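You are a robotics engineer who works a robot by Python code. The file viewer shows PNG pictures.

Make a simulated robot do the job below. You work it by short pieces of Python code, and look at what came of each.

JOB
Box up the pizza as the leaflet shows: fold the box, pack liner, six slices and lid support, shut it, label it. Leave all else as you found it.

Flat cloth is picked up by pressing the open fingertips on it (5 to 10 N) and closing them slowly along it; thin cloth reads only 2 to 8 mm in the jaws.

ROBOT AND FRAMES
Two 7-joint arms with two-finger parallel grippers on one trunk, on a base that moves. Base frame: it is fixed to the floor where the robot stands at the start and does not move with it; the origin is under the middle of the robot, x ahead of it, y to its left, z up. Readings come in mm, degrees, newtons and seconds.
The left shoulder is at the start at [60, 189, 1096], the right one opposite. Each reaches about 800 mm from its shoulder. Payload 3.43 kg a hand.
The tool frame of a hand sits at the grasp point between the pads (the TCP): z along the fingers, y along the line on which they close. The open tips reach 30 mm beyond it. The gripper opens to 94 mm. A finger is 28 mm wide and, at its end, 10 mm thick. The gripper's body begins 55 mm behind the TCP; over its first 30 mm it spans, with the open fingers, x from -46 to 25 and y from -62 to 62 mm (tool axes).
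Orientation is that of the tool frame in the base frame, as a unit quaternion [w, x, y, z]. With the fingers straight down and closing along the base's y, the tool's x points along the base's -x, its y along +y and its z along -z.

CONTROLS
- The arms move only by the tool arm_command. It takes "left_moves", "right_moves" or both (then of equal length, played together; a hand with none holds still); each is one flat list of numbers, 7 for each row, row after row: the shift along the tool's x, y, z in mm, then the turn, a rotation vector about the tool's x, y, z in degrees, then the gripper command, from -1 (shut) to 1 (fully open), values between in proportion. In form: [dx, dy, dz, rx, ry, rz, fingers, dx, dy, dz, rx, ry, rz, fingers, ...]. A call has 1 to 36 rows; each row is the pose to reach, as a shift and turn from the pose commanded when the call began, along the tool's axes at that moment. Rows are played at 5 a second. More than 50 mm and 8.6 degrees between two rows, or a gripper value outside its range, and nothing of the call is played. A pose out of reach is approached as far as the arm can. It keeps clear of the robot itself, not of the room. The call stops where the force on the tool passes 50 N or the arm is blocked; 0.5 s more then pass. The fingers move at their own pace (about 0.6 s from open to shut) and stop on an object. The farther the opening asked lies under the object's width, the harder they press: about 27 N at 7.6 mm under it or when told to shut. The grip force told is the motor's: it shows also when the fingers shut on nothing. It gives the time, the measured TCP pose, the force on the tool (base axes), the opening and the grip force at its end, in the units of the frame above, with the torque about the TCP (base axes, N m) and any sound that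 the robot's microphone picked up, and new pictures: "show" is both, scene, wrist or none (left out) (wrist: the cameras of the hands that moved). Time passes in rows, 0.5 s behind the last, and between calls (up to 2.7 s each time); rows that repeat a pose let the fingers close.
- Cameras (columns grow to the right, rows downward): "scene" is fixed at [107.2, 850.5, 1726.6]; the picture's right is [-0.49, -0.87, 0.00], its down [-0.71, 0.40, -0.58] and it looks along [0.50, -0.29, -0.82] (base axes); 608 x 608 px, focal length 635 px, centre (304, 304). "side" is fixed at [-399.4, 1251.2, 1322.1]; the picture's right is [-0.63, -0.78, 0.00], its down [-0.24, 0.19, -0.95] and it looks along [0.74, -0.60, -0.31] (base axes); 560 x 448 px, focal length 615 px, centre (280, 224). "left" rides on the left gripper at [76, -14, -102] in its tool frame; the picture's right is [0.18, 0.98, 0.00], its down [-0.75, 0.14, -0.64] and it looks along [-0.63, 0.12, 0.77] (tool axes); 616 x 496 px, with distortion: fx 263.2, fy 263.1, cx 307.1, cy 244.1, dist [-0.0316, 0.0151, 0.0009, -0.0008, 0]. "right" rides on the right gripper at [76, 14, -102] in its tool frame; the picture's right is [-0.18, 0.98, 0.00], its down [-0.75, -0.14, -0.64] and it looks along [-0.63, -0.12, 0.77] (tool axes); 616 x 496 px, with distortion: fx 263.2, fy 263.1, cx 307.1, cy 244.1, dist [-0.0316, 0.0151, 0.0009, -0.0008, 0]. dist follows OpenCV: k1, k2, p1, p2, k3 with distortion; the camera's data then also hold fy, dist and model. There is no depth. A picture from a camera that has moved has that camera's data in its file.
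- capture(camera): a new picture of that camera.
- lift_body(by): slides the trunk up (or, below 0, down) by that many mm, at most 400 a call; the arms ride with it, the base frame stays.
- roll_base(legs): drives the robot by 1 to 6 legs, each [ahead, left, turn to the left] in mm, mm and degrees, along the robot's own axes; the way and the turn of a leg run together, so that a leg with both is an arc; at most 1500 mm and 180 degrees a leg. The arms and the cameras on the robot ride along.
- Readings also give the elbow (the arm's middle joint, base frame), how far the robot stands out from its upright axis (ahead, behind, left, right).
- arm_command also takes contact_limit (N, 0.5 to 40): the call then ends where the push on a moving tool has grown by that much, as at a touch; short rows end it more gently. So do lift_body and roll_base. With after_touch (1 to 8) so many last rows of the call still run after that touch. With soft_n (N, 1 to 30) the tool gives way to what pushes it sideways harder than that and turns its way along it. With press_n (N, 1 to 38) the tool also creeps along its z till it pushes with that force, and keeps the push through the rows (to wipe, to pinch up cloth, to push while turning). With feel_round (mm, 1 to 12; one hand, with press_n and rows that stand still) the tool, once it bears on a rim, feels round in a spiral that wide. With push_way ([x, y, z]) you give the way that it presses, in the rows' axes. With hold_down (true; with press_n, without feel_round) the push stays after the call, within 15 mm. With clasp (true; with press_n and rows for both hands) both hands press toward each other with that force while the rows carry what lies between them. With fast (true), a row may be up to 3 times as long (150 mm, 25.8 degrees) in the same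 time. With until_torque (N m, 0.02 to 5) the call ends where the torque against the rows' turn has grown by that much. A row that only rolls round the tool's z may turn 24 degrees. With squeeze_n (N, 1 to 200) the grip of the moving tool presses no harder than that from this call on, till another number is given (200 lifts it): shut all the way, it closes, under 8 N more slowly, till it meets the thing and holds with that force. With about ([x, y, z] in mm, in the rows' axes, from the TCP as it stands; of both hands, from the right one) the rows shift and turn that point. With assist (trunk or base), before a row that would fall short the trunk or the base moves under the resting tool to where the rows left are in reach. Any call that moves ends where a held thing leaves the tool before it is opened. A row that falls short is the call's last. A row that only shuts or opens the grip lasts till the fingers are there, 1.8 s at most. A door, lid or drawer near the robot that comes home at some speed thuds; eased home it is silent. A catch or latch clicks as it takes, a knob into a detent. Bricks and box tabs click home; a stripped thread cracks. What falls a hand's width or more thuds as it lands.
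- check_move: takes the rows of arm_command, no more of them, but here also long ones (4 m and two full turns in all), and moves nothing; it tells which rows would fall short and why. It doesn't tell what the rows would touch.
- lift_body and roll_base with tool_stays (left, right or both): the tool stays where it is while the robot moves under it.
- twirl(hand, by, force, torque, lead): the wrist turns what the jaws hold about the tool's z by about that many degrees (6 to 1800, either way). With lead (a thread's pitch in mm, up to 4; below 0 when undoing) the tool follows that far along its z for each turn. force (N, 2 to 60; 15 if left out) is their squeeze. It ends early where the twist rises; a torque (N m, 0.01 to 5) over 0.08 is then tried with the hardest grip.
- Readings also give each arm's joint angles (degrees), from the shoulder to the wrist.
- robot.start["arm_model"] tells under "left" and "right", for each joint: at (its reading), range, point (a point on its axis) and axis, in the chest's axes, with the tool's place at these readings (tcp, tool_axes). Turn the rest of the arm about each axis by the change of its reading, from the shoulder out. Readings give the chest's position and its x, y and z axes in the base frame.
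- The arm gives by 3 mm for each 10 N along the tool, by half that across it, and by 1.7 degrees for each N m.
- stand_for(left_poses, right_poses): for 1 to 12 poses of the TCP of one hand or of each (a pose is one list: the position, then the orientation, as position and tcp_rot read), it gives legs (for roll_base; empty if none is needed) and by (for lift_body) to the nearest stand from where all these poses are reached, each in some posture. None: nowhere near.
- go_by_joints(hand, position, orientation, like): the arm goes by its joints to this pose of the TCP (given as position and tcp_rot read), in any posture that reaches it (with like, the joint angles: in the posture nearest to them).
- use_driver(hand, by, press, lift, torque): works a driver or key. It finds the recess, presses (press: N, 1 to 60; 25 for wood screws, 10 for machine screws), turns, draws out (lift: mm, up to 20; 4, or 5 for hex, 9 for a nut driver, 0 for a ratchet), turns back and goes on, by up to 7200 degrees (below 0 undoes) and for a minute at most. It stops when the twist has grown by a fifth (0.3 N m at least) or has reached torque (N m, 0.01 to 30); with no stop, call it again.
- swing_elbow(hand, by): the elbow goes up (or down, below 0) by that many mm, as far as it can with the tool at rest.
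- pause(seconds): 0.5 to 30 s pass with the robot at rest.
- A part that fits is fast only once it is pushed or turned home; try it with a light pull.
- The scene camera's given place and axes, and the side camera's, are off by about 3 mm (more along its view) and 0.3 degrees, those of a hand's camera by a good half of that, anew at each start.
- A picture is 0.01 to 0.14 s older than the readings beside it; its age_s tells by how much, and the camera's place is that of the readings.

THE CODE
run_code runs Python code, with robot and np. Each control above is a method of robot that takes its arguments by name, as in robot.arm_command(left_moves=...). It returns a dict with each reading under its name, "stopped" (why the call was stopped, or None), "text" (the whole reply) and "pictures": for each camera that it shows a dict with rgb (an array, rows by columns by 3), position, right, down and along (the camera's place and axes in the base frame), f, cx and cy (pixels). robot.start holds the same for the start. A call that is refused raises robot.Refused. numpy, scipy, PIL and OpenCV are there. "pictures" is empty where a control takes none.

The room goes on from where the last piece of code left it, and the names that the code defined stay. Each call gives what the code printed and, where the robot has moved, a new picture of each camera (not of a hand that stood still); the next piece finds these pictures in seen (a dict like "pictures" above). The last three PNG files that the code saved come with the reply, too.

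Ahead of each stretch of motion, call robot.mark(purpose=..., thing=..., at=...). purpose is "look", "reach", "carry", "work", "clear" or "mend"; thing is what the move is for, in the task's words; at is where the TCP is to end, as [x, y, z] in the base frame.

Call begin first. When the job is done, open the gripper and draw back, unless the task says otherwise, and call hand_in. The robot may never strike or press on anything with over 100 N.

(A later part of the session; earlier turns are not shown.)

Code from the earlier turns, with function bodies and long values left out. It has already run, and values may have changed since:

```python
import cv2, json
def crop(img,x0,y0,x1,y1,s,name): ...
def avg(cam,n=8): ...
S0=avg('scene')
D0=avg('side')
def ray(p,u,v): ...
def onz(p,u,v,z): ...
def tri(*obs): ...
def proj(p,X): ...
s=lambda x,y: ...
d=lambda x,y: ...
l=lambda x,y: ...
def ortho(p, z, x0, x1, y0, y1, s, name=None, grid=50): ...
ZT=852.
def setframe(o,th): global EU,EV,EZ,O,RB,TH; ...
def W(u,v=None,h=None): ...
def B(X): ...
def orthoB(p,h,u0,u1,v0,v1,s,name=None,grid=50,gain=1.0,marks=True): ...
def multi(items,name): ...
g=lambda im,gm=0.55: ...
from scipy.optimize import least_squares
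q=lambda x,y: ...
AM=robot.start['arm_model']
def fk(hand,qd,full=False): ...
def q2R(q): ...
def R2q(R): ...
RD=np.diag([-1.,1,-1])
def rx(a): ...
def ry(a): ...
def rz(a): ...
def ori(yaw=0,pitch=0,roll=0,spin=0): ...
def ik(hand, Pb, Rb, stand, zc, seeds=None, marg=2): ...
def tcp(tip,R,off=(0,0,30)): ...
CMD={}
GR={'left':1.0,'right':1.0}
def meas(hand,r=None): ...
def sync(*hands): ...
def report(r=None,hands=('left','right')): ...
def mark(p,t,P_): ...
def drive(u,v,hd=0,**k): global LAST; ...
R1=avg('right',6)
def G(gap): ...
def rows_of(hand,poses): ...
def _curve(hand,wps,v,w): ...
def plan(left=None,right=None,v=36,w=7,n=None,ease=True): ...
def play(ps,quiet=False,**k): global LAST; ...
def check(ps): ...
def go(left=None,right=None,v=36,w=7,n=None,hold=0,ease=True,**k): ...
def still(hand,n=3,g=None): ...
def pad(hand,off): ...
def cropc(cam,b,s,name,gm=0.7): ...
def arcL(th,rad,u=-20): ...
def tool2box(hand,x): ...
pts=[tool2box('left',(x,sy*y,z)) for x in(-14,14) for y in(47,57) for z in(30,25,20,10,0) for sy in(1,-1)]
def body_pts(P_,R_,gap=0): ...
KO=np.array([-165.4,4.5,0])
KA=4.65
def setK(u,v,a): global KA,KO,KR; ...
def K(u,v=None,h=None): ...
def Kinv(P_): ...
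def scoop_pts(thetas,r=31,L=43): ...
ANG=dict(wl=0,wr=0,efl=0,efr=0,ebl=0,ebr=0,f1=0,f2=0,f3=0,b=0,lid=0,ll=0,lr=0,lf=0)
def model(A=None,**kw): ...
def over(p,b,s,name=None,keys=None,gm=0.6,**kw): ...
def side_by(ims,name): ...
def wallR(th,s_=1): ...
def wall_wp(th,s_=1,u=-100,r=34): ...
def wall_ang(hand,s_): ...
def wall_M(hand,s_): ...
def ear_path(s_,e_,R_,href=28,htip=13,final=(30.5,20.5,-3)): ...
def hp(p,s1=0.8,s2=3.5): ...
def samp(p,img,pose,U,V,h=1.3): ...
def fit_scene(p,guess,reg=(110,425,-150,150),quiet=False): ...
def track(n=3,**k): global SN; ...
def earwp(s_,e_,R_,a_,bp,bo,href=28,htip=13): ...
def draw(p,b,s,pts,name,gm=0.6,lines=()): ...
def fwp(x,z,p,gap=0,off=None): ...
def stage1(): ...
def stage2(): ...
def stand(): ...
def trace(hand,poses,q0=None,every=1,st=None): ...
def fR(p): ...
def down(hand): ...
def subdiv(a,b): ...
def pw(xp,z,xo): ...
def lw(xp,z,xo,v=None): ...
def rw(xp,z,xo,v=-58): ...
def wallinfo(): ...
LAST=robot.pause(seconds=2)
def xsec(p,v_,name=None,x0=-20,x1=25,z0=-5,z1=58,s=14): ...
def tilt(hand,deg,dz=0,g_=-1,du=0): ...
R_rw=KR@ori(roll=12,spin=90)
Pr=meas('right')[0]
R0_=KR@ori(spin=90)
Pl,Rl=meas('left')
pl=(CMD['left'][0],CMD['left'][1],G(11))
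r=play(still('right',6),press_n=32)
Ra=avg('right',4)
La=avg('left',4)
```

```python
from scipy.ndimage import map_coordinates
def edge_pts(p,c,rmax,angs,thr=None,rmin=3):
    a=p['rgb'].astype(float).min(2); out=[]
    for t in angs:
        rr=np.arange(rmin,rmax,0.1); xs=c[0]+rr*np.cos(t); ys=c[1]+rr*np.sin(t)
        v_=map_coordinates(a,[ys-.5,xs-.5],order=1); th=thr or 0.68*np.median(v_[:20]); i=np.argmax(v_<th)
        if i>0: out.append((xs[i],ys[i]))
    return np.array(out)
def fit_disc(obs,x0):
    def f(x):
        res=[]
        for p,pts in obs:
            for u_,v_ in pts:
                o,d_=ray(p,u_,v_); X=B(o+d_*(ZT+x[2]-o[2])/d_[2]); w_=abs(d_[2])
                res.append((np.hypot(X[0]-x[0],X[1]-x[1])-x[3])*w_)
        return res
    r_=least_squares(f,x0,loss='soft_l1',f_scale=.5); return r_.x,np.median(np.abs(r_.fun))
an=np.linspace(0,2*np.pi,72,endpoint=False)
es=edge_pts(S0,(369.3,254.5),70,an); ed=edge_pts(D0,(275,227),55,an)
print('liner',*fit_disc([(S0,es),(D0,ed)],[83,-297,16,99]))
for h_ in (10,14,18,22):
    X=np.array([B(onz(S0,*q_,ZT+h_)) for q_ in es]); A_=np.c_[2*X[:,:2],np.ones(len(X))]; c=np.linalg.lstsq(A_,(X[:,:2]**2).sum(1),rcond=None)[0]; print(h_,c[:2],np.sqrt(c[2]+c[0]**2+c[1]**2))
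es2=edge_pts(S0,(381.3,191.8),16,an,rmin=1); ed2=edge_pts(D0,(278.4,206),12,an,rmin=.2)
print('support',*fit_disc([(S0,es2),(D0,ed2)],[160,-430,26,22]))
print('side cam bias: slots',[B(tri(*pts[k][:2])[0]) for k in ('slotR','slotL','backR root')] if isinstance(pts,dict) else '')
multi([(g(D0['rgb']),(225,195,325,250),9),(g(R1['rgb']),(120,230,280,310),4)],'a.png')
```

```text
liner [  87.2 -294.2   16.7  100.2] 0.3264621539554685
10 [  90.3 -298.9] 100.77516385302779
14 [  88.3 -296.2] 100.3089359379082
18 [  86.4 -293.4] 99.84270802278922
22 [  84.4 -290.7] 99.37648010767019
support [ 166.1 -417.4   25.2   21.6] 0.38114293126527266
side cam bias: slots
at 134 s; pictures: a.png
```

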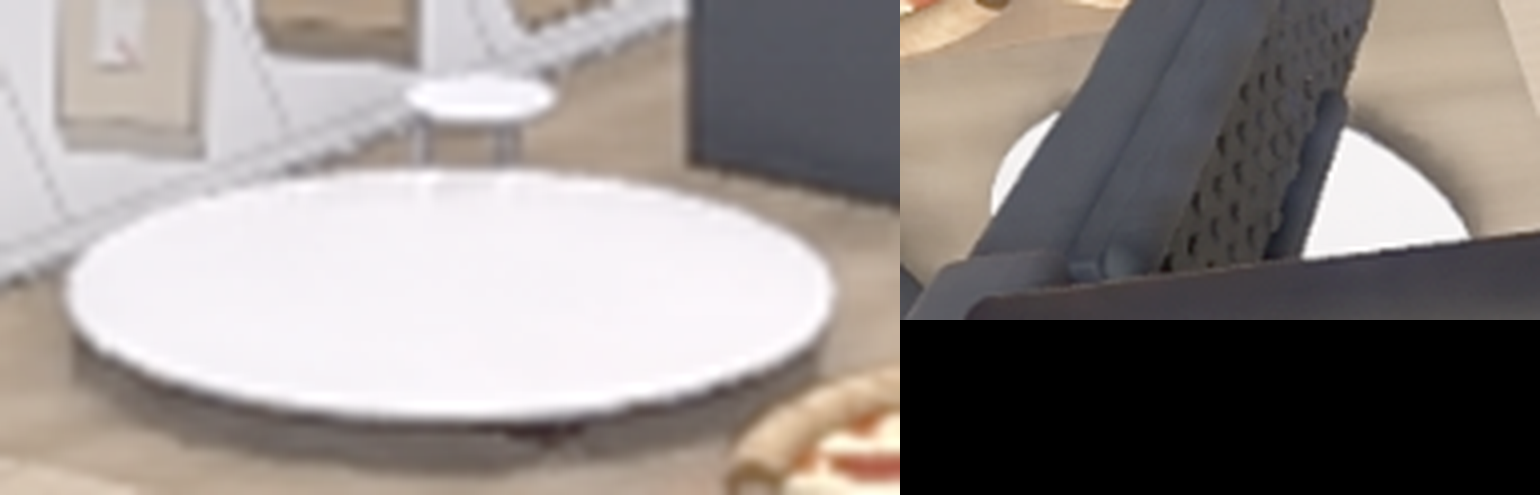

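```python
ANG.update(wl=88,wr=88,efl=90,efr=90,f1=90,f2=90,f3=90)
LC=np.array([88.,-298.,14.]); LR=99.5; AZ=35.; TT=17; LEAN=9; LG=50
def clasp_pose(hand,c,rad,hpad):
    # e: outward direction of this hand, t: tangent pointing ahead
    a=np.radians(AZ); e=np.array([-np.sin(a),np.cos(a),0])*(1 if hand=='left' else -1); s_=1 if hand=='left' else -1
    R_=rz(AZ)@rx(-s_*LEAN)@ry(-TT)@RD
    off=(9,s_*LG/2,30)           # a point on the outer pad's tip edge, near its lower corner
    return (tcp(np.array([c[0],c[1],hpad])+e*rad,R_,off),R_,G(LG))
for st in [((-495,-110,0),1097),((-495,-110,0),1200),((-490,-130,0),1200)]:
    print(st)
    for c in (LC,(-111,-12,0)):
        for h in ('left','right'):
            p_=clasp_pose(h,c,LR+6,8); print(' ',h,p_[0],ik(h,p_[0],p_[1],*st))
    for tip,sp in (((-30,-12,12),90),((-70,58,12),150),((-150,58,12),30),((-212,-310,20),90),((-50,-490,20),90),((-212,-535,20),90),((166,-420,15),0)):
        R_=ori(spin=sp,pitch=0 if tip[0]<100 else 20); print('  ',tip,sp,ik('right',tcp(tip,R_),R_,*st))
```

```text
((-495, -110, 0), 1097)
  left [  38.7 -227.9   42.8] (np.float64(0.0), array([-37.9,  51. ,  15. ,  62.7, -21.5,  39.7,  89.5]))
  right [ 137.  -368.3   42.8] (np.float64(0.0), array([  13.5,   65.2,    1.8,   53. , -157.8,  -57.1,  121.1]))
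  left [-160.3   58.1   42.8] (np.float64(0.0), array([ -8.4,   0.9,  41.3, 129.1,  28.4, -11.1,  16. ]))
  right [-62.  -82.3  42.8] (np.float64(0.0), array([-24.6,  31.8,  15.3, 106.5,  46.7,  15.9, -53.1]))
   (-30, -12, 12) 90 (np.float64(0.0), array([-35.3,  54.1,  -1.6,  81.1,  -0. ,  46.5, -54.7]))
   (-70, 58, 12) 150 (np.float64(0.0), array([ -44.3,   55.1,    1. ,   74.4,    0. ,   49.6, -105.7]))
   (-150, 58, 12) 30 (np.float64(0.0), array([-51.4,  40.2,  15. ,  84. ,   0. ,  40.9,  21.4]))
   (-212, -310, 20) 90 (np.float64(0.0), array([  3.1,   4.9,  30.6, 132.8,  -0.2,  11.8, -92.8]))
   (-50, -490, 20) 90 (np.float64(0.0), array([  26.5,   35.7,   15. ,   91.8,   -0.1,   37.6, -116.4]))
   (-212, -535, 20) 90 (np.float64(0.0), array([  46.8,   22.9,   16.7,  117.9,   -0.2,   22.4, -136.6]))
   (166, -420, 15) 0 (np.float64(0.0), array([ 13.2,  55.5,  13.6,  55.4,   7.5,  36.4, -18.5]))
((-495, -110, 0), 1200)
  left [  38.7 -227.9   42.8] (np.float64(0.0), array([-37.9,  64.6,  15. ,  57.5, -26.3,  32. ,  95.4]))
  right [ 137.  -368.3   42.8] (np.float64(0.0), array([ 13.5,  74.6,  13.7,  36.3,  23.4,  53. , -61. ]))
  left [-160.3   58.1   42.8] (np.float64(0.0), array([ -8.5,  38.3,  28.2, 131. ,   8.9, -36.2,  36.7]))
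  right [-62.  -82.3  42.8] (np.float64(0.0), array([-24.6,  44.2,  24.3,  96.5,  91.4,  11.5, -98.9]))
   (-30, -12, 12) 90 (np.float64(0.0), array([-35.3,  60.1,  14.4,  67. ,  -0. ,  38.6, -54.7]))
   (-70, 58, 12) 150 (np.float64(0.0), array([ -44.3,   66.4,    5.1,   67.9,    0. ,   40.7, -105.7]))
   (-150, 58, 12) 30 (np.float64(0.0), array([-51.4,  54.6,  15. ,  80.4,   0. ,  30.1,  21.4]))
   (-212, -310, 20) 90 (np.float64(0.0), array([  3.1,  29.4,  33.9, 126.7,   0.3,  -9.9, -93.4]))
   (-50, -490, 20) 90 (np.float64(0.0), array([  26.5,   51.2,   13.5,   89.8,   -0.1,   25.5, -116.4]))
   (-212, -535, 20) 90 (np.float64(0.0), array([  46.8,   42.8,   15. ,  115.9,   -0.6,    6.3, -136.2]))
   (166, -420, 15) 0 (np.float64(0.0), array([ 13.2,  68.5,  15. ,  48.3,   9.2,  29.1, -20.5]))
((-490, -130, 0), 1200)
  left [  38.7 -227.9   42.8] (np.float64(0.0), array([-36.5,  61.9,  15. ,  64.2, -29.2,  28. ,  97.5]))
  right [ 137.  -368.3   42.8] (np.float64(0.0), array([ 11.6,  71.4,  15. ,  41.4,  24.5,  49.4, -60.9]))
  left [-160.3   58.1   42.8] (np.float64(0.0), array([ -3.1,  37.9,  29.2, 131.7,   5.8, -37.8,  34.3]))
  right [-62.  -82.3  42.8] (np.float64(0.0), array([-27.7,  43.7,  25.8,  94.3,  88.7,  10.7, -93.2]))
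   (-30, -12, 12) 90 (np.float64(0.0), array([-37.5,  61.2,  14.6,  63.8,   0. ,  40.4, -52.5]))
   (-70, 58, 12) 150 (np.float64(0.0), array([ -46.3,   69.2,    2.8,   64.9,    0. ,   43.1, -103.7]))
   (-150, 58, 12) 30 (np.float64(0.0), array([-53.4,  56.1,  15. ,  76.2,   0. ,  32.7,  23.4]))
   (-212, -310, 20) 90 (np.float64(0.0), array([ -2.1,  27.9,  36. , 126.4,   0.2, -10.3, -88.1]))
   (-50, -490, 20) 90 (np.float64(0.0), array([  24.4,   50.4,   12.7,   94. ,   -0.2,   22.9, -114.2]))
   (-212, -535, 20) 90 (np.float64(0.0), array([  44.9,   42.1,   15. ,  120. ,   -1.3,    3. , -133.6]))
   (166, -420, 15) 0 (np.float64(0.0), array([ 11.2,  66.6,  15. ,  52.9,   8.6,  26.2, -18.3]))
at 134 s; pictures: none, as the robot has not moved
```

```python
import inspect
print(CMD, GR)
from PIL import Image
p=avg('scene',4)
Image.fromarray(np.clip(p['rgb'],0,255).astype(np.uint8)).resize((1216,1216),Image.LANCZOS).save('sc.png')
```

```text
{'left': (array([-231.6,   56.2,   35.5]), array([[-0.1,  1. , -0. ],
       [ 1. ,  0.1, -0.2],
       [-0.2, -0. , -1. ]])), 'right': (array([-217. ,  -63.8,   64. ]), array([[ 0.1, -1. ,  0. ],
       [-1. , -0.1,  0. ],
       [-0. , -0. , -1. ]]))} {'left': -0.7659574468085106, 'right': -1.0}
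at 134 s; pictures: sc.png
```

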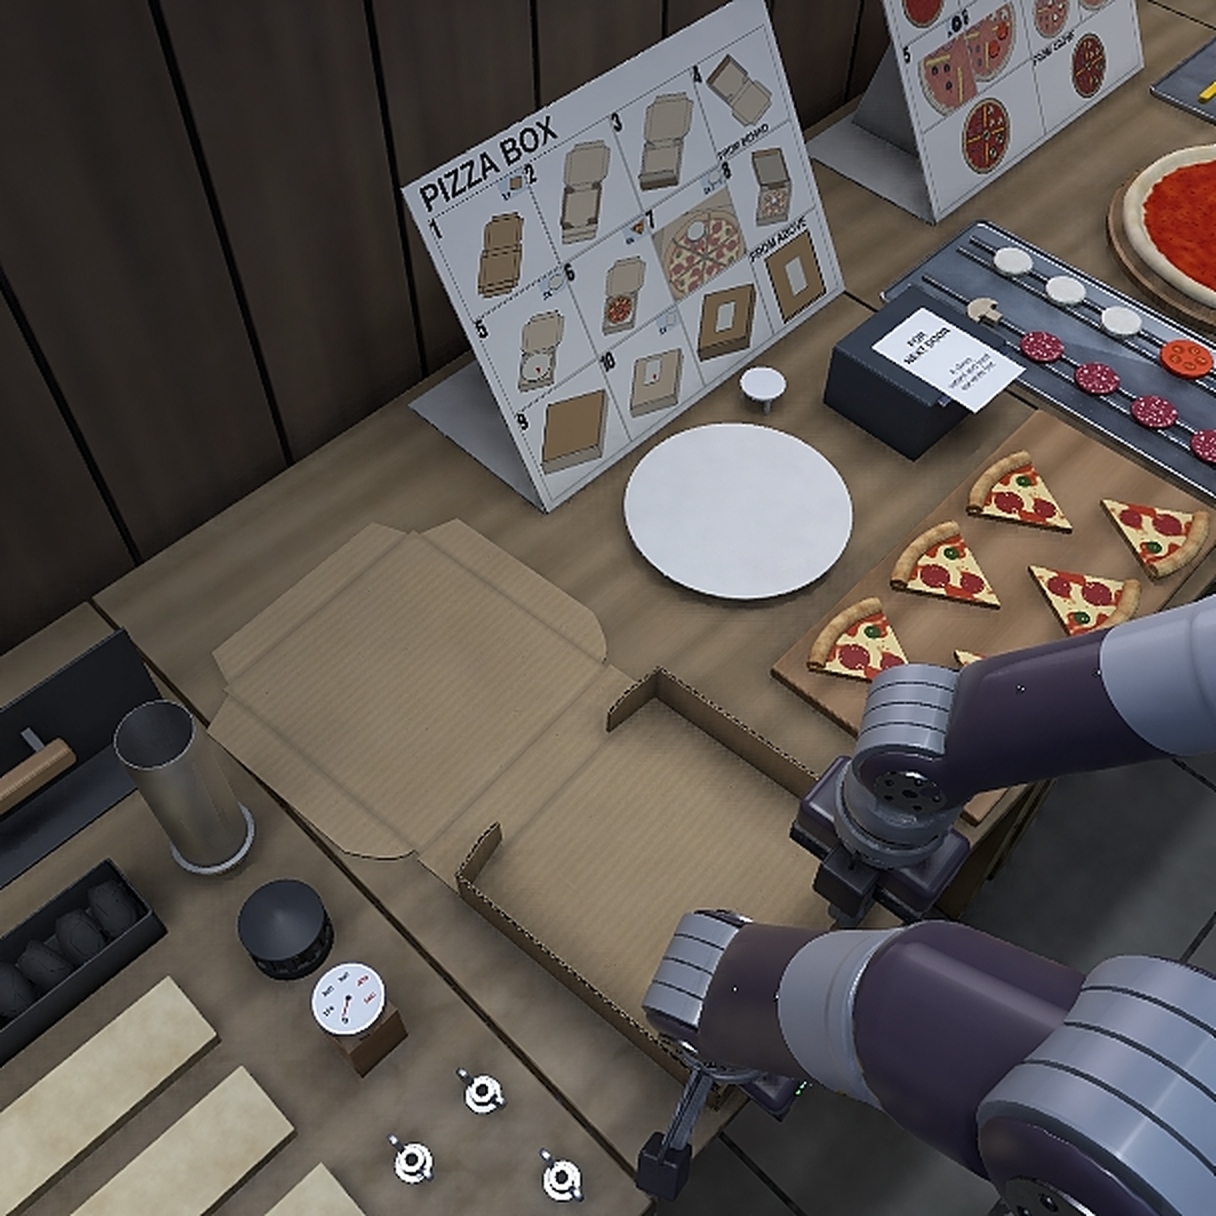

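```python
p=avg('scene',12); SC1=p
im=Image.fromarray(p['rgb']).crop((195,0,440,260)).resize((245*5,260*5),Image.LANCZOS); im.save('lf.png')
q_=avg('side',8); SD1=q_
Image.fromarray(q_['rgb']).resize((1120,896),Image.LANCZOS).save('sd.png')
```

```text
at 134 s; pictures: lf.png, sd.png
```

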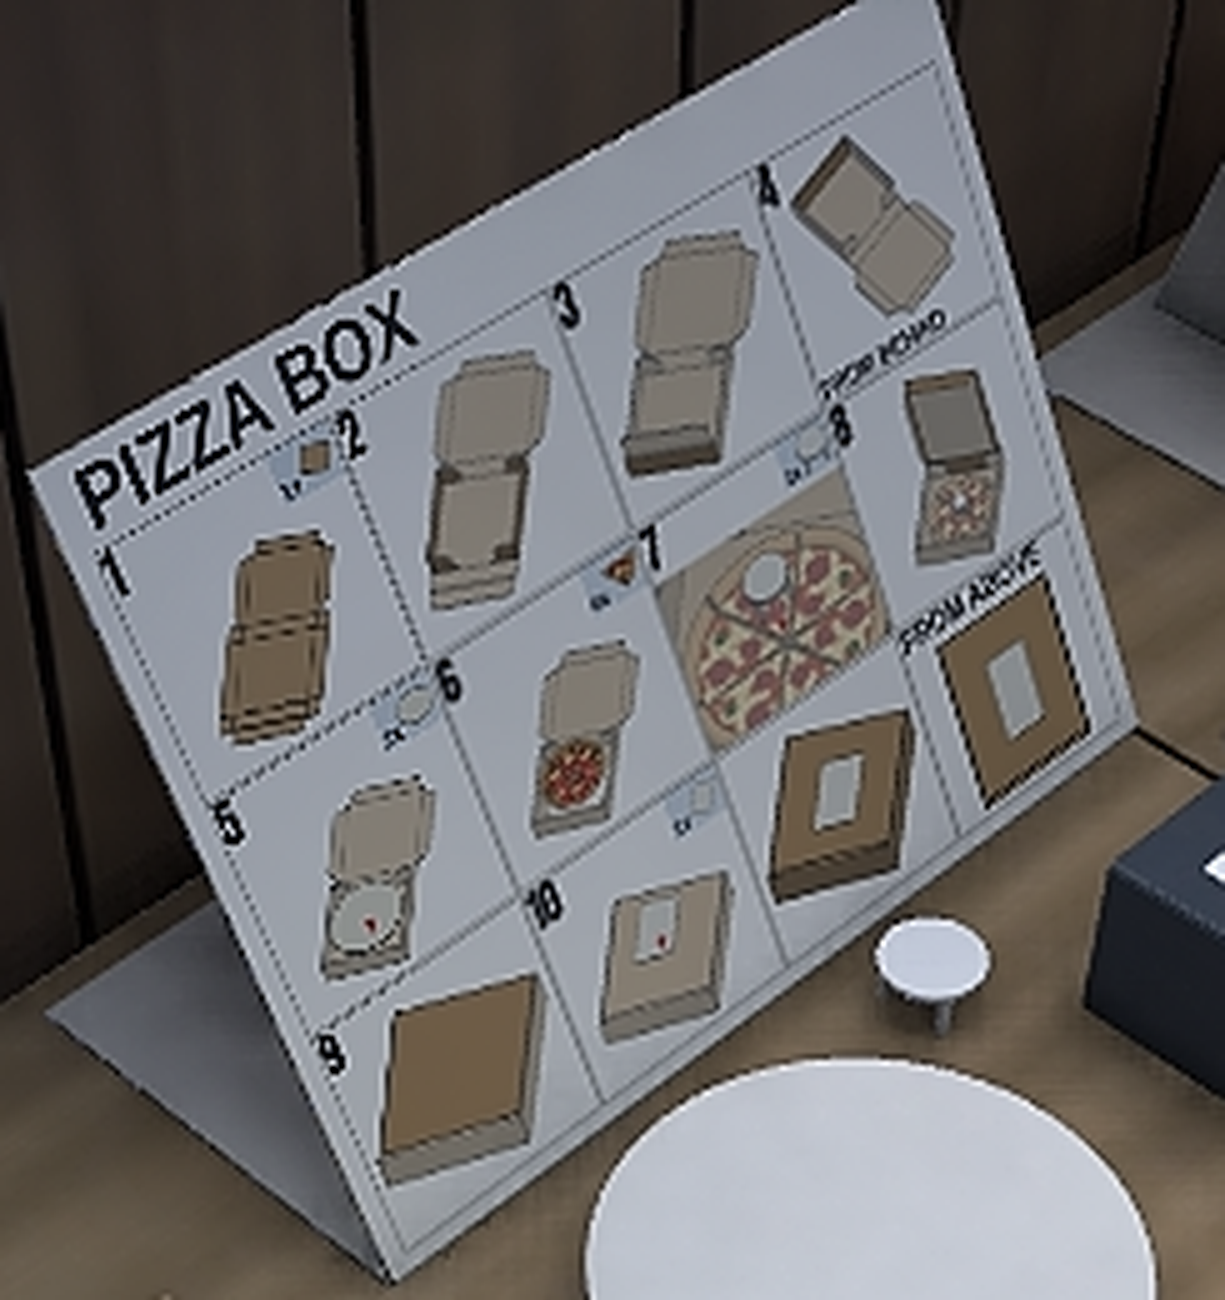

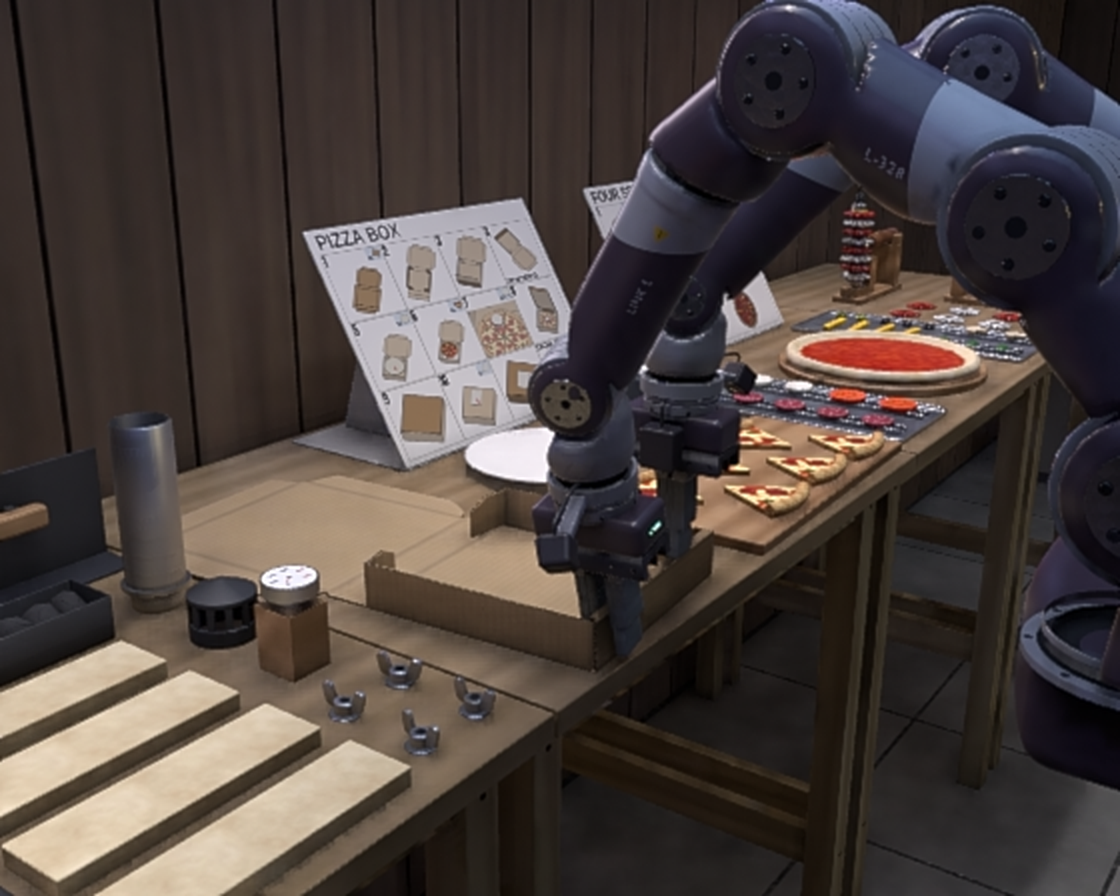

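```python
print(LC, LR, KO, KA)
def cpose(hand,c,rad,hpad,az,tt,lean=9,lg=50):
    a=np.radians(az); s_=1 if hand=='left' else -1; e=np.array([-np.sin(a),np.cos(a),0])*s_
    R_=rz(az)@rx(-s_*lean)@ry(-tt)@RD
    return (tcp(np.array([c[0],c[1],hpad])+e*rad,R_,(6 if tt>3 else 0,s_*lg/2,30)),R_,G(lg))
def finger_pts(P_,R_,gap,sides=(1,-1)):
    pts=[]
    for s_ in sides:
        for z in np.arange(30,-56,-4.):
            th=10 if z>8 else 15
            for x in(-14,14):
                for y in(gap/2,gap/2+th): pts.append(P_+R_@[x,s_*y,z])
    return np.array(pts)
TC=K(2,0,0)
for az,tl,tr in[(50,5,15),(52,5,15),(48,8,12),(50,8,15)]:
    for h,tt in(('left',tl),('right',tr)):
        P_,R_,_=cpose(h,TC,99.5,5,az,tt); F_=finger_pts(P_,R_,50); Fk=np.array([Kinv(x) for x in F_]); Fk=Fk[Fk[:,2]<46]
        print(az,h,tt,'u',Fk[:,0].min().round(1),Fk[:,0].max().round(1),'v',Fk[:,1].min().round(1),Fk[:,1].max().round(1),'hmin',Fk[:,2].min().round(1), 'inner min',finger_pts(P_,R_,50,(-1 if h=='left' else 1,))[:,2].min().round(1))
for st_ in[((-490,-130,0),1197),((-490,-150,0),1197),((-490,-150,0),1227)]:
  print(st_)
  for h,tt in(('left',8),('right',15)):
    for c,az in((LC,20),(TC,50)):
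        for hp_ in(8,75):
            P_,R_,_=cpose(h,c,99.5,hp_,az,tt); e,q1=ik(h,P_,R_,*st_); print(' ',h,az,hp_,e,q1.round(0))
print(AM['left']['range'])
```

```text
[  88. -298.   14.] 99.5 [-112.3  -10.7    0. ] 4.9732601085522035
50 left 5 u -92.0 -12.6 v 20.4 97.0 hmin 2.7 inner min 12.1
50 right 15 u 18.8 95.3 v -98.8 -15.3 hmin 1.4 inner min 10.8
52 left 5 u -94.6 -14.1 v 19.2 94.4 hmin 2.7 inner min 12.1
52 right 15 u 20.2 97.8 v -96.2 -13.8 hmin 1.4 inner min 10.8
48 left 8 u -90.8 -11.3 v 20.7 98.1 hmin 2.3 inner min 11.7
48 right 12 u 18.7 93.6 v -99.9 -16.5 hmin 1.8 inner min 11.2
50 left 8 u -93.5 -12.8 v 19.5 95.6 hmin 2.3 inner min 11.7
50 right 15 u 18.8 95.3 v -98.8 -15.3 hmin 1.4 inner min 10.8
((-490, -130, 0), 1197)
  left 20 8 0.0 [-30.  65.  15.  54.  -1.  34.  51.]
  left 20 75 0.0 [-30.  56.  15.  58.  -1.  39.  51.]
  left 50 8 0.0 [ -5.  34.  31. 129.   3. -25.  53.]
  left 50 75 0.0 [ -5.  17.  31. 133.   6. -13.  49.]
  right 20 8 0.0 [ 12.  64.  15.  59.  26.  37. -50.]
  right 20 75 0.0 [ 12.  55.  15.  63.  23.  42. -47.]
  right 50 8 0.0 [-28.  51.  16.  91.  52.  18. -70.]
  right 50 75 0.0 [-28.  41.  15.  95.  38.  23. -56.]
((-490, -150, 0), 1197)
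  left 20 8 0.0 [-28.  63.  15.  59.   0.  31.  49.]
  left 20 75 0.0 [-28.  54.  15.  62.   0.  36.  49.]
  left 50 8 0.0 [  0.  37.  27. 132.   1. -27.  50.]
  left 50 75 0.0 [  0.  17.  31. 134.   1. -13.  49.]
  right 20 8 0.0 [  9.  63.  15.  60.  26.  36. -49.]
  right 20 75 0.0 [  9.  54.  15.  64.  23.  40. -45.]
  right 50 8 0.0 [-30.  52.  15.  89.  48.  18. -64.]
  right 50 75 0.0 [-30.  42.  15.  92.  36.  23. -51.]
((-490, -150, 0), 1227)
  left 20 8 0.0 [-28.  68.  15.  56.   0.  30.  49.]
  left 20 75 0.0 [-28.  58.  15.  61.   0.  34.  49.]
  left 50 8 0.0 [  0.  46.  24. 130.   1. -32.  50.]
  left 50 75 0.0 [  0.  24.  32. 131.   1. -19.  49.]
  right 20 8 0.0 [  9.  68.  15.  57.  27.  34. -50.]
  right 20 75 0.0 [  9.  58.  15.  63.  25.  38. -47.]
  right 50 8 0.0 [-30.  57.  15.  86.  53.  17. -70.]
  right 50 75 0.0 [-30.  47.  15.  91.  41.  21. -56.]
[[-129.0, 129.0], [-18.0, 155.0], [-26.0, 95.0], [2.0, 147.0], [-164.0, 164.0], [-115.0, 55.0], [-172.0, 172.0]]
at 134 s; pictures: none, as the robot has not moved
```

```python
def carry_list(az0,az1,tl,tr,n=12):
    out={'left':[],'right':[]}
    for s_ in np.linspace(0,1,n):
        c=LC*(1-s_)+TC*s_; az=az0+(az1-az0)*s_
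        for h,tt in(('left',tl),('right',tr)): out[h].append(cpose(h,c,99.5,70,az,tt))
    for hh in(50,25,5):
        for h,tt in(('left',tl),('right',tr)): out[h].append(cpose(h,TC,99.5,hh,az1,tt))
    return out
for st_,a0,a1,tl,tr in[(((-490,-130,0),1197),20,52,8,15),(((-490,-130,0),1197),20,-40,5,12),(((-490,-150,0),1197),15,-40,5,12)]:
    print(st_,a0,a1)
    cl=carry_list(a0,a1,tl,tr)
    for h in cl:
        e,q0=ik(h,cl[h][0][0],cl[h][0][1],*st_); trace(h,cl[h],q0,every=2,st=st_)
for az,tl,tr in[(-40,5,12),(-38,5,12),(-42,5,12)]:
    for h,tt in(('left',tl),('right',tr)):
        P_,R_,_=cpose(h,TC,99.5,5,az,tt); F_=finger_pts(P_,R_,50); Fk=np.array([Kinv(x) for x in F_]); Fk=Fk[Fk[:,2]<46]
        print(az,h,tt,'u',Fk[:,0].min().round(1),Fk[:,0].max().round(1),'v',Fk[:,1].min().round(1),Fk[:,1].max().round(1),'hmin',Fk[:,2].min().round(1))
```

```text
((-490, -130, 0), 1197) 20 52
0 0.0 [-30.  57.  15.  58.  -1.  38.  51.] dq 0
2 0.0 [-28.  47.  15.  81.  -3.  25.  57.] dq 11
4 0.0 [-25.  40.  15.  99.  -7.  15.  64.] dq 8
6 0.0 [-22.  35.  15. 114. -24.   6.  84.] dq 13
8 0.0 [ -17.   22.   30.  117. -109.    3.  170.] dq 35
10 0.0 [ -10.    1.   55.  113. -110.    2.  170.] dq 11
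12 0.0 [  -6.  -10.   73.  106. -112.    2.  170.] dq 9
14 0.0 [  -6.  -12.   90.   90. -112.    2.  170.] dq 7
0 0.0 [ 12.  55.  15.  62.  23.  41. -47.] dq 0
2 0.0 [  6.  50.  15.  74.  27.  35. -52.] dq 5
4 0.0 [ -0.  47.  15.  83.  31.  31. -56.] dq 4
6 0.0 [ -7.  44.  15.  89.  35.  27. -59.] dq 4
8 0.0 [-15.  43.  15.  93.  37.  25. -60.] dq 4
10 0.0 [-24.  42.  15.  94.  38.  24. -59.] dq 4
12 0.0 [-28.  45.  15.  93.  42.  22. -61.] dq 4
14 0.0 [-28.  52.  15.  90.  50.  19. -70.] dq 4
((-490, -130, 0), 1197) 20 -40
0 0.0 [-29.  58.  15.  55.   3.  42.  47.] dq 0
2 0.0 [-24.  51.  15.  72.   9.  34.  26.] dq 11
4 0.0 [-18.  46.  15.  83.  15.  30.   4.] dq 11
6 0.0 [-12.  42.  15.  91.  20.  28. -18.] dq 11
8 0.0 [ -6.  40.  15.  98.  23.  27. -38.] dq 10
10 0.0 [  1.  38.  15. 103.  23.  27. -55.] dq 9
12 0.0 [  4.  41.  15. 104.  24.  25. -66.] dq 3
14 0.0 [  4.  48.  15. 102.  30.  20. -72.] dq 3
0 0.0 [ 11.  57.  15.  58.  19.  46. -43.] dq 0
2 0.0 [  6.  46.  15.  82.  24.  29. -34.] dq 11
4 0.0 [ -2.  40.  15. 100.  32.  15. -25.] dq 8
6 0.0 [-13.  35.  15. 112.  42.   4. -15.] dq 6
8 0.0 [-27.  33.  15. 119.  67.  -4. -16.] dq 26
10 0.0 [-42.  33.  15. 119.  96. -10. -20.] dq 16
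12 0.0 [-49.  37.  15. 116.  99. -12. -10.] dq 13
14 0.0 [-49.  46.  15. 114.  73. -12.  17.] dq 11
((-490, -150, 0), 1197) 15 -40
0 0.0 [-26.  57.  15.  56.   5.  42.  38.] dq 0
2 0.0 [-21.  50.  15.  72.  10.  35.  18.] dq 10
4 0.0 [-15.  46.  15.  83.  16.  31.  -3.] dq 10
6 0.0 [ -9.  43.  15.  91.  20.  29. -23.] dq 10
8 0.0 [ -3.  40.  15.  97.  22.  28. -41.] dq 9
10 0.0 [  3.  38.  15. 102.  22.  28. -58.] dq 8
12 0.0 [  7.  41.  15. 104.  23.  26. -68.] dq 3
14 0.0 [  7.  48.  15. 101.  28.  21. -73.] dq 3
0 0.0 [  9.  54.  15.  64.  20.  41. -37.] dq 0
2 0.0 [  3.  45.  15.  85.  25.  26. -28.] dq 10
4 0.0 [ -5.  39.  15. 101.  30.  13. -17.] dq 7
6 0.0 [-17.  36.  15. 111.  21.   3.  12.] dq 20
8 0.0 [-30.  34.  15. 117.  94.  -5. -38.] dq 33
10 0.0 [-45.  34.  15. 116. 111. -11. -32.] dq 11
12 0.0 [-52.  38.  15. 113. 113. -13. -22.] dq 10
14 0.0 [-52.  47.  15. 110.  89. -12.   3.] dq 11
-40 left 5 u 22.4 99.0 v 14.6 94.0 hmin 2.7
-40 right 12 u -95.4 -13.1 v -94.2 -18.0 hmin 1.8
-38 left 5 u 21.2 96.4 v 16.1 96.6 hmin 2.7
-38 right 12 u -92.8 -11.6 v -96.7 -19.4 hmin 1.8
-42 left 5 u 23.6 101.5 v 13.1 91.2 hmin 2.7
-42 right 12 u -97.9 -14.5 v -91.6 -16.7 hmin 1.8
at 134 s; pictures: none, as the robot has not moved
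```

```python
for st_,a0,a1,tl,tr in[(((-490,-280,0),1097),3,-39,10,10),(((-490,-260,0),1097),5,-39,12,12)]:
    print(st_,a0,a1)
    cl=carry_list(a0,a1,tl,tr)
    for h,tt in(('left',tl),('right',tr)):
        p0=cpose(h,LC,99.5,8,a0,tt)
        e,q0=ik(h,p0[0],p0[1],*st_); print(h,'pick',e,q0.round(0)); trace(h,cl[h],q0,every=2,st=st_)
print(np.round(LAST['left_joint angles']),np.round(LAST['right_joint angles']))
```

```text
((-490, -280, 0), 1097) 3 -39
left pick 0.0 [-12.  46.  15.  74.  11.  34.   7.]
0 0.0 [-12.  39.  15.  72.   9.  42.   9.] dq 8
2 0.0 [-5. 34. 15. 82. 14. 39. -9.] dq 9
4 0.0 [  2.  31.  15.  89.  18.  39. -26.] dq 9
6 0.0 [  9.  28.  15.  94.  20.  40. -43.] dq 8
8 0.0 [ 16.  27.  15.  96.  20.  43. -58.] dq 7
10 0.0 [ 24.  27.  15.  97.  19.  46. -72.] dq 7
12 0.0 [ 27.  29.  15.  97.  18.  44. -80.] dq 3
14 0.0 [ 27.  35.  15.  98.  21.  38. -83.] dq 3
right pick 0.0 [-7. 46. 15. 72. 14. 37. -6.]
0 0.0 [-7. 40. 15. 71. 12. 45. -3.] dq 8
2 0.0 [-15.  33.  15.  84.   9.  36.  14.] dq 9
4 0.0 [-24.  29.  15.  92.   2.  31.  35.] dq 11
6 0.0 [-35.  27.  15.  96.  -6.  29.  60.] dq 13
8 0.0 [-46.  28.  15.  95. -13.  32.  85.] dq 12
10 0.0 [-56.  31.  15.  89. -17.  38. 104.] dq 9
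12 0.0 [-61.  35.  15.  85. -18.  39. 114.] dq 3
14 0.0 [-61.  41.  15.  85. -21.  34. 117.] dq 3
((-490, -260, 0), 1097) 5 -39
left pick 0.0 [-15.  45.  15.  76.   9.  30.  14.]
0 0.0 [-15.  38.  15.  75.   7.  38.  16.] dq 8
2 0.0 [-8. 33. 15. 85. 14. 35. -4.] dq 10
4 0.0 [ -1.  29.  15.  92.  19.  35. -24.] dq 10
6 0.0 [  7.  27.  15.  97.  23.  36. -43.] dq 9
8 0.0 [ 15.  26.  15. 100.  24.  39. -59.] dq 8
10 0.0 [ 22.  25.  15. 100.  22.  43. -73.] dq 7
12 0.0 [ 26.  28.  15. 101.  22.  42. -82.] dq 3
14 0.0 [ 26.  34.  15. 101.  26.  35. -86.] dq 3
right pick 0.0 [ -4.  45.  15.  74.  16.  35. -12.]
0 0.0 [-4. 39. 15. 73. 13. 42. -9.] dq 8
2 0.0 [-12.  32.  15.  87.  10.  33.   9.] dq 9
4 0.0 [-22.  27.  15.  96.   2.  27.  32.] dq 13
6 0.0 [-33.  25.  15. 100.  -9.  26.  61.] dq 14
8 0.0 [-45.  25.  17.  98. -18.  29.  87.] dq 12
10 0.0 [-55.  28.  15.  94. -21.  36. 108.] dq 9
12 0.0 [-60.  33.  15.  90. -22.  38. 117.] dq 3
14 0.0 [-60.  39.  15.  90. -26.  32. 122.] dq 3
[  -2.   32.   21.   97.   22.   34. -103.] [-27.  42.   3.  92.  -0.  43. -68.]
at 134 s; pictures: none, as the robot has not moved
```

```python
PL,RL=CMD['left']; PR,RR=CMD['right']
mark('clear','box',PL+[0,0,90])
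ps=plan(left=[(PL+[0,0,3],RL,G(32),1),(PL+[0,0,50],RL,G(34),2),(PL+[6,-4,90],RL,G(40),1.5)],
        right=[(PR+[0,0,18],RR,-1,1),(PR+[2,-14,48],RR,G(10),2),(PR+[8,-50,66],RR,G(40),1.5)],n=5)
print(check(ps)); r=play(ps,show='both')
```

```text
every row is in reach
t 135.6 stopped: None ["left joints allow a turn about the tool's z of: [70.0, -260.0]", "right joints allow a turn about the tool's z of: [240.0, -90.0]", 'stops so far: 1, the hardest at 52 N']
  left tcp [-226.1   51.2  128.5] tip [-226.8   45.    99.2] z [-0.02, -0.21, -0.98] F [-0.  -0.4  0.4] T [0.02, 0.03, 0.0] gap 40.0 grip 0.0 | cmd-meas [ 0.5  1.  -3. ] 0.4
  right tcp [-210.6 -112.7  125.7] tip [-210.5 -112.7   95.7] z [0.0, -0.0, -1.0] F [-0.4  0.5  0.4] T [0.01, -0.0, 0.03] gap 39.6 grip 0.0 | cmd-meas [ 1.6 -1.1  4.3] 0.6
at 136 s; pictures: scene, right, left, side
```

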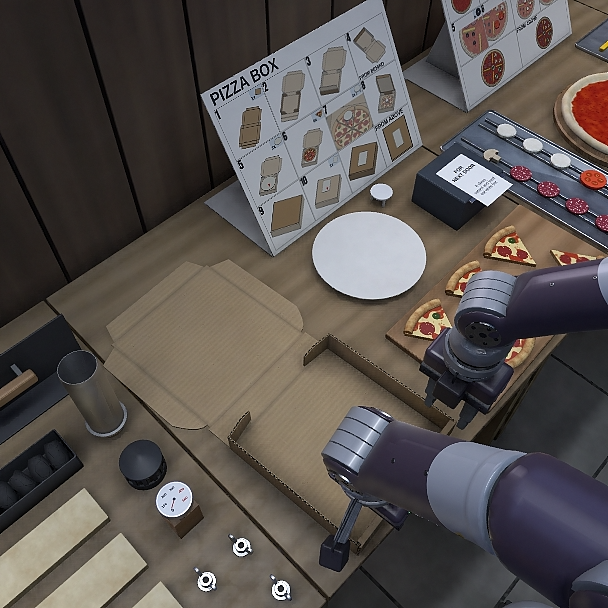

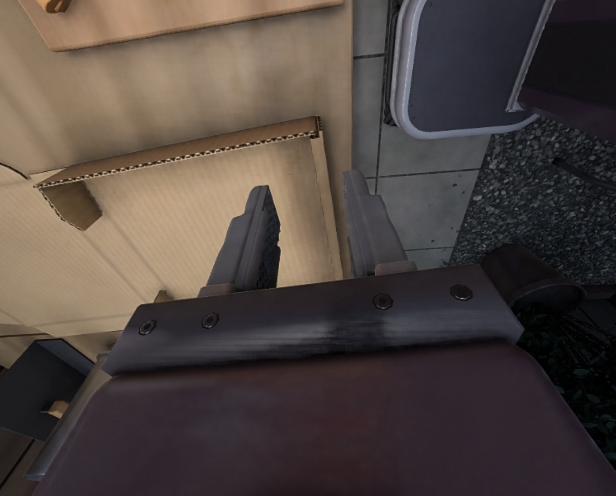

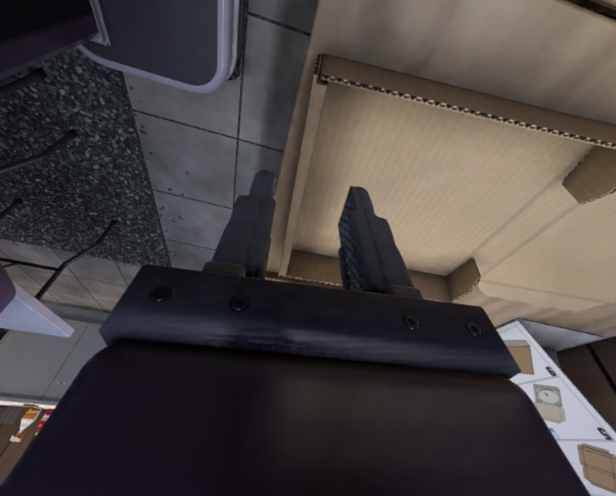

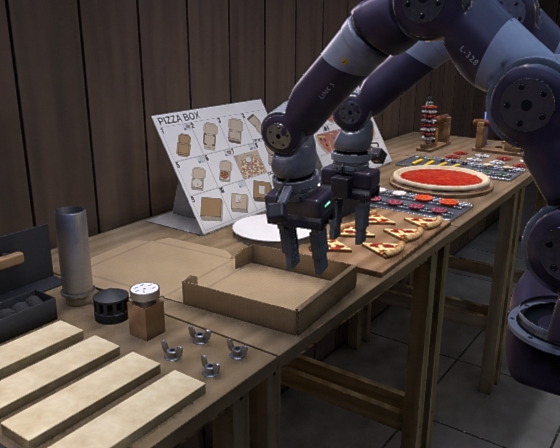

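```python
print(track())
mark('reach','liner',meas('right')[0]+[192,-149,0])
r=drive(-492,-230,0); report(); print(stand())
```

```text
scene fit [-112.8, -7.48, 4.89] 0.6
[-112.3  -10.8    5. ]
t 137.8 stopped: None ['stops so far: 1, the hardest at 52 N']
  left tcp [ -34.2 -101.2  126.3] tip [ -35.  -107.5   97. ] z [-0.02, -0.21, -0.98] F [-0.  -0.5 -1.1] T [0.01, 0.03, -0.02] gap 40.0 grip 0.0 | cmd-meas [0. 0. 0.] 0.0
  right tcp [ -18.6 -265.2  125.5] tip [ -18.5 -265.1   95.5] z [0.0, 0.0, -1.0] F [ 0.8 -0.6 -0.1] T [0.0, -0.02, -0.01] gap 39.6 grip 0.0 | cmd-meas [0. 0. 0.] 0.0
((np.float64(-491.57724548962807), np.float64(-232.26323393561418), np.float64(0.0799999999999983)), 1098.8)
at 138 s; pictures: scene, right, left, side
```

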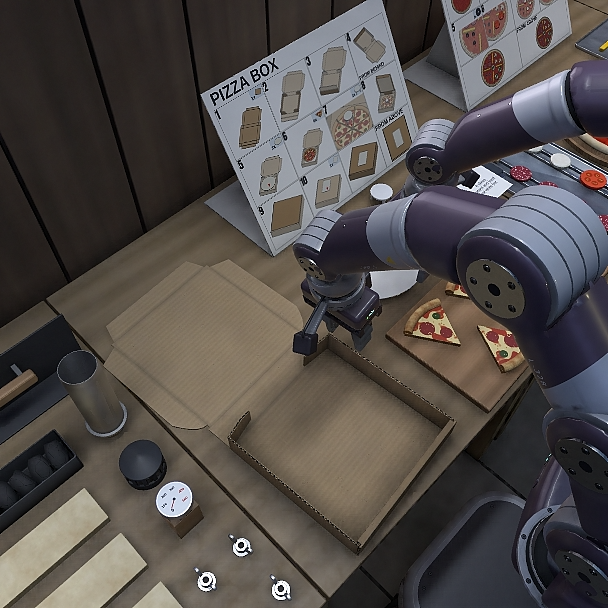

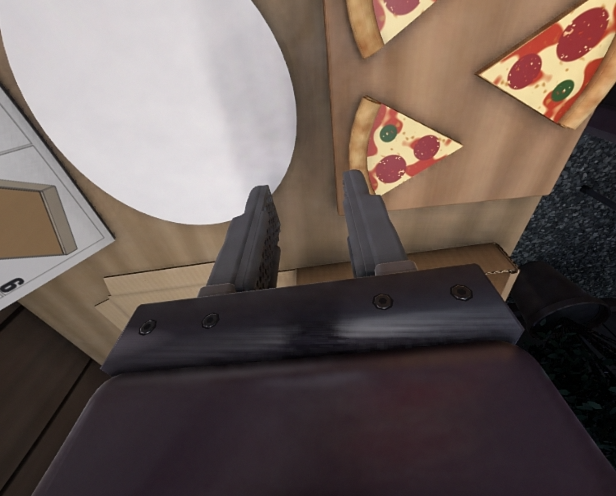

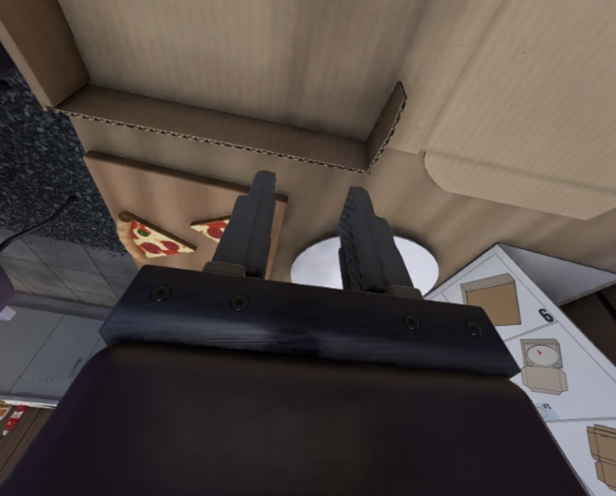

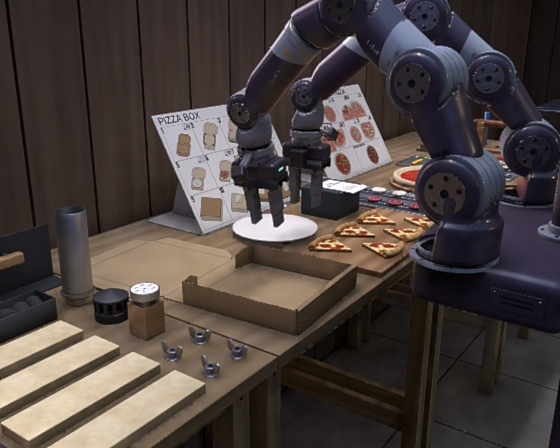

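```python
WR1=avg('right',4); WL1=avg('left',4)
def rim_pts(p,c,h,R0,angs,dr=14):
    a=p['rgb'].astype(float).min(2); out=[]
    for t in np.radians(angs):
        rr=np.arange(R0-dr,R0+dr,0.1); X=np.array([W(c[0]+x*np.cos(t),c[1]+x*np.sin(t),h) for x in rr]); uv=proj(p,X)
        if uv.min()<3 or uv[:,0].max()>a.shape[1]-3 or uv[:,1].max()>a.shape[0]-3: continue
        v_=map_coordinates(a,[uv[:,1]-.5,uv[:,0]-.5],order=1); hi=np.median(v_[:40]); lo=np.median(v_[-40:])
        if hi<130 or hi-lo<35: continue
        i=np.argmax(v_<(hi+lo)/2); out.append(uv[i])
    return np.array(out)
pr=rim_pts(WR1,LC,15,99.5,np.arange(0,360,4)); psn=rim_pts(SC1,LC,15,99.5,np.arange(0,360,4))
print(len(pr),len(psn))
print('right only',fit_disc([(WR1,pr)],[88,-298,15,99.5]))
def fit_fix(obs,h):
    X=np.array([B(onz_(p,u_,v_,h)) for p,pts in obs for u_,v_ in pts])
    r_=least_squares(lambda x:np.hypot(X[:,0]-x[0],X[:,1]-x[1])-x[2],[X[:,0].mean(),X[:,1].mean(),80],loss='soft_l1',f_scale=.5); return r_.x.round(1),np.median(np.abs(r_.fun)).round(2)
def onz_(p,u_,v_,h):
    o,d_=ray(p,u_,v_); return o+d_*(ZT+h-o[2])/d_[2]
for h in(11,13,15,17,19): print(h,'right',fit_fix([(WR1,pr)],h),'scene',fit_fix([(SC1,psn)],h))
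im=WR1['rgb'].copy()
for u_,v_ in pr: cv2.circle(im,(int(u_),int(v_)),1,(255,0,0),-1)
Image.fromarray(im).resize((1232,992),Image.LANCZOS).save('a.png')
```

```text
53 90
right only (array([ -26.3, -342.5,  228.2,    0. ]), np.float64(1.8909509400540556e-07))
11 right (array([  88.4, -298.7,  101.2]), np.float64(0.18)) scene (array([  89.8, -298.1,  100.6]), np.float64(0.17))
13 right (array([  87.3, -299.1,  100.3]), np.float64(0.18)) scene (array([  88.8, -296.7,  100.4]), np.float64(0.17))
15 right (array([  86.3, -299.5,   99.4]), np.float64(0.18)) scene (array([  87.8, -295.4,  100.2]), np.float64(0.17))
17 right (array([  85.2, -299.9,   98.4]), np.float64(0.18)) scene (array([  86.8, -294. ,   99.9]), np.float64(0.17))
19 right (array([  84.2, -300.3,   97.5]), np.float64(0.18)) scene (array([  85.8, -292.6,   99.7]), np.float64(0.17))
at 138 s; pictures: a.png
```

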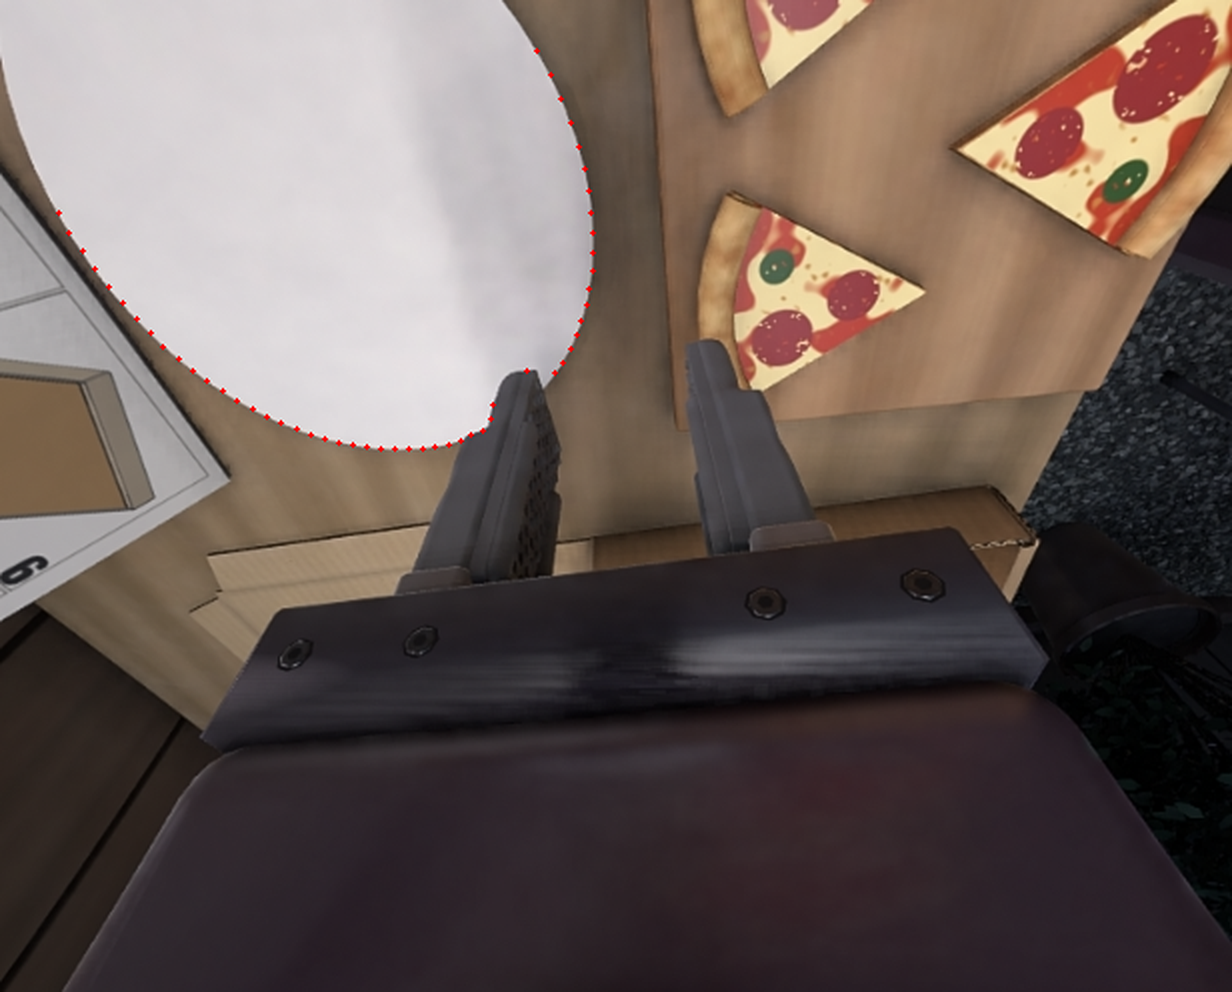

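```python
LC=np.array([87.7,-299.4,13.5]); LR=100.
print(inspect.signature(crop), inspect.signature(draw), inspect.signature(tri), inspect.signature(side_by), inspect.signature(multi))
a=orthoB(SC1,70,-80,220,-640,-380,3.5,grid=20,marks=True)
b=orthoB(SC1,-1,-80,220,-640,-380,3.5,grid=20,marks=True)
Image.fromarray(np.hstack([a,b])).save('a.png')
Image.fromarray(SC1['rgb']).crop((400,130,530,240)).resize((1300,1100),Image.LANCZOS).save('b.png')
```

```text
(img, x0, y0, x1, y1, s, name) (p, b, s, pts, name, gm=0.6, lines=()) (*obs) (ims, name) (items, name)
at 138 s; pictures: a.png, b.png
```

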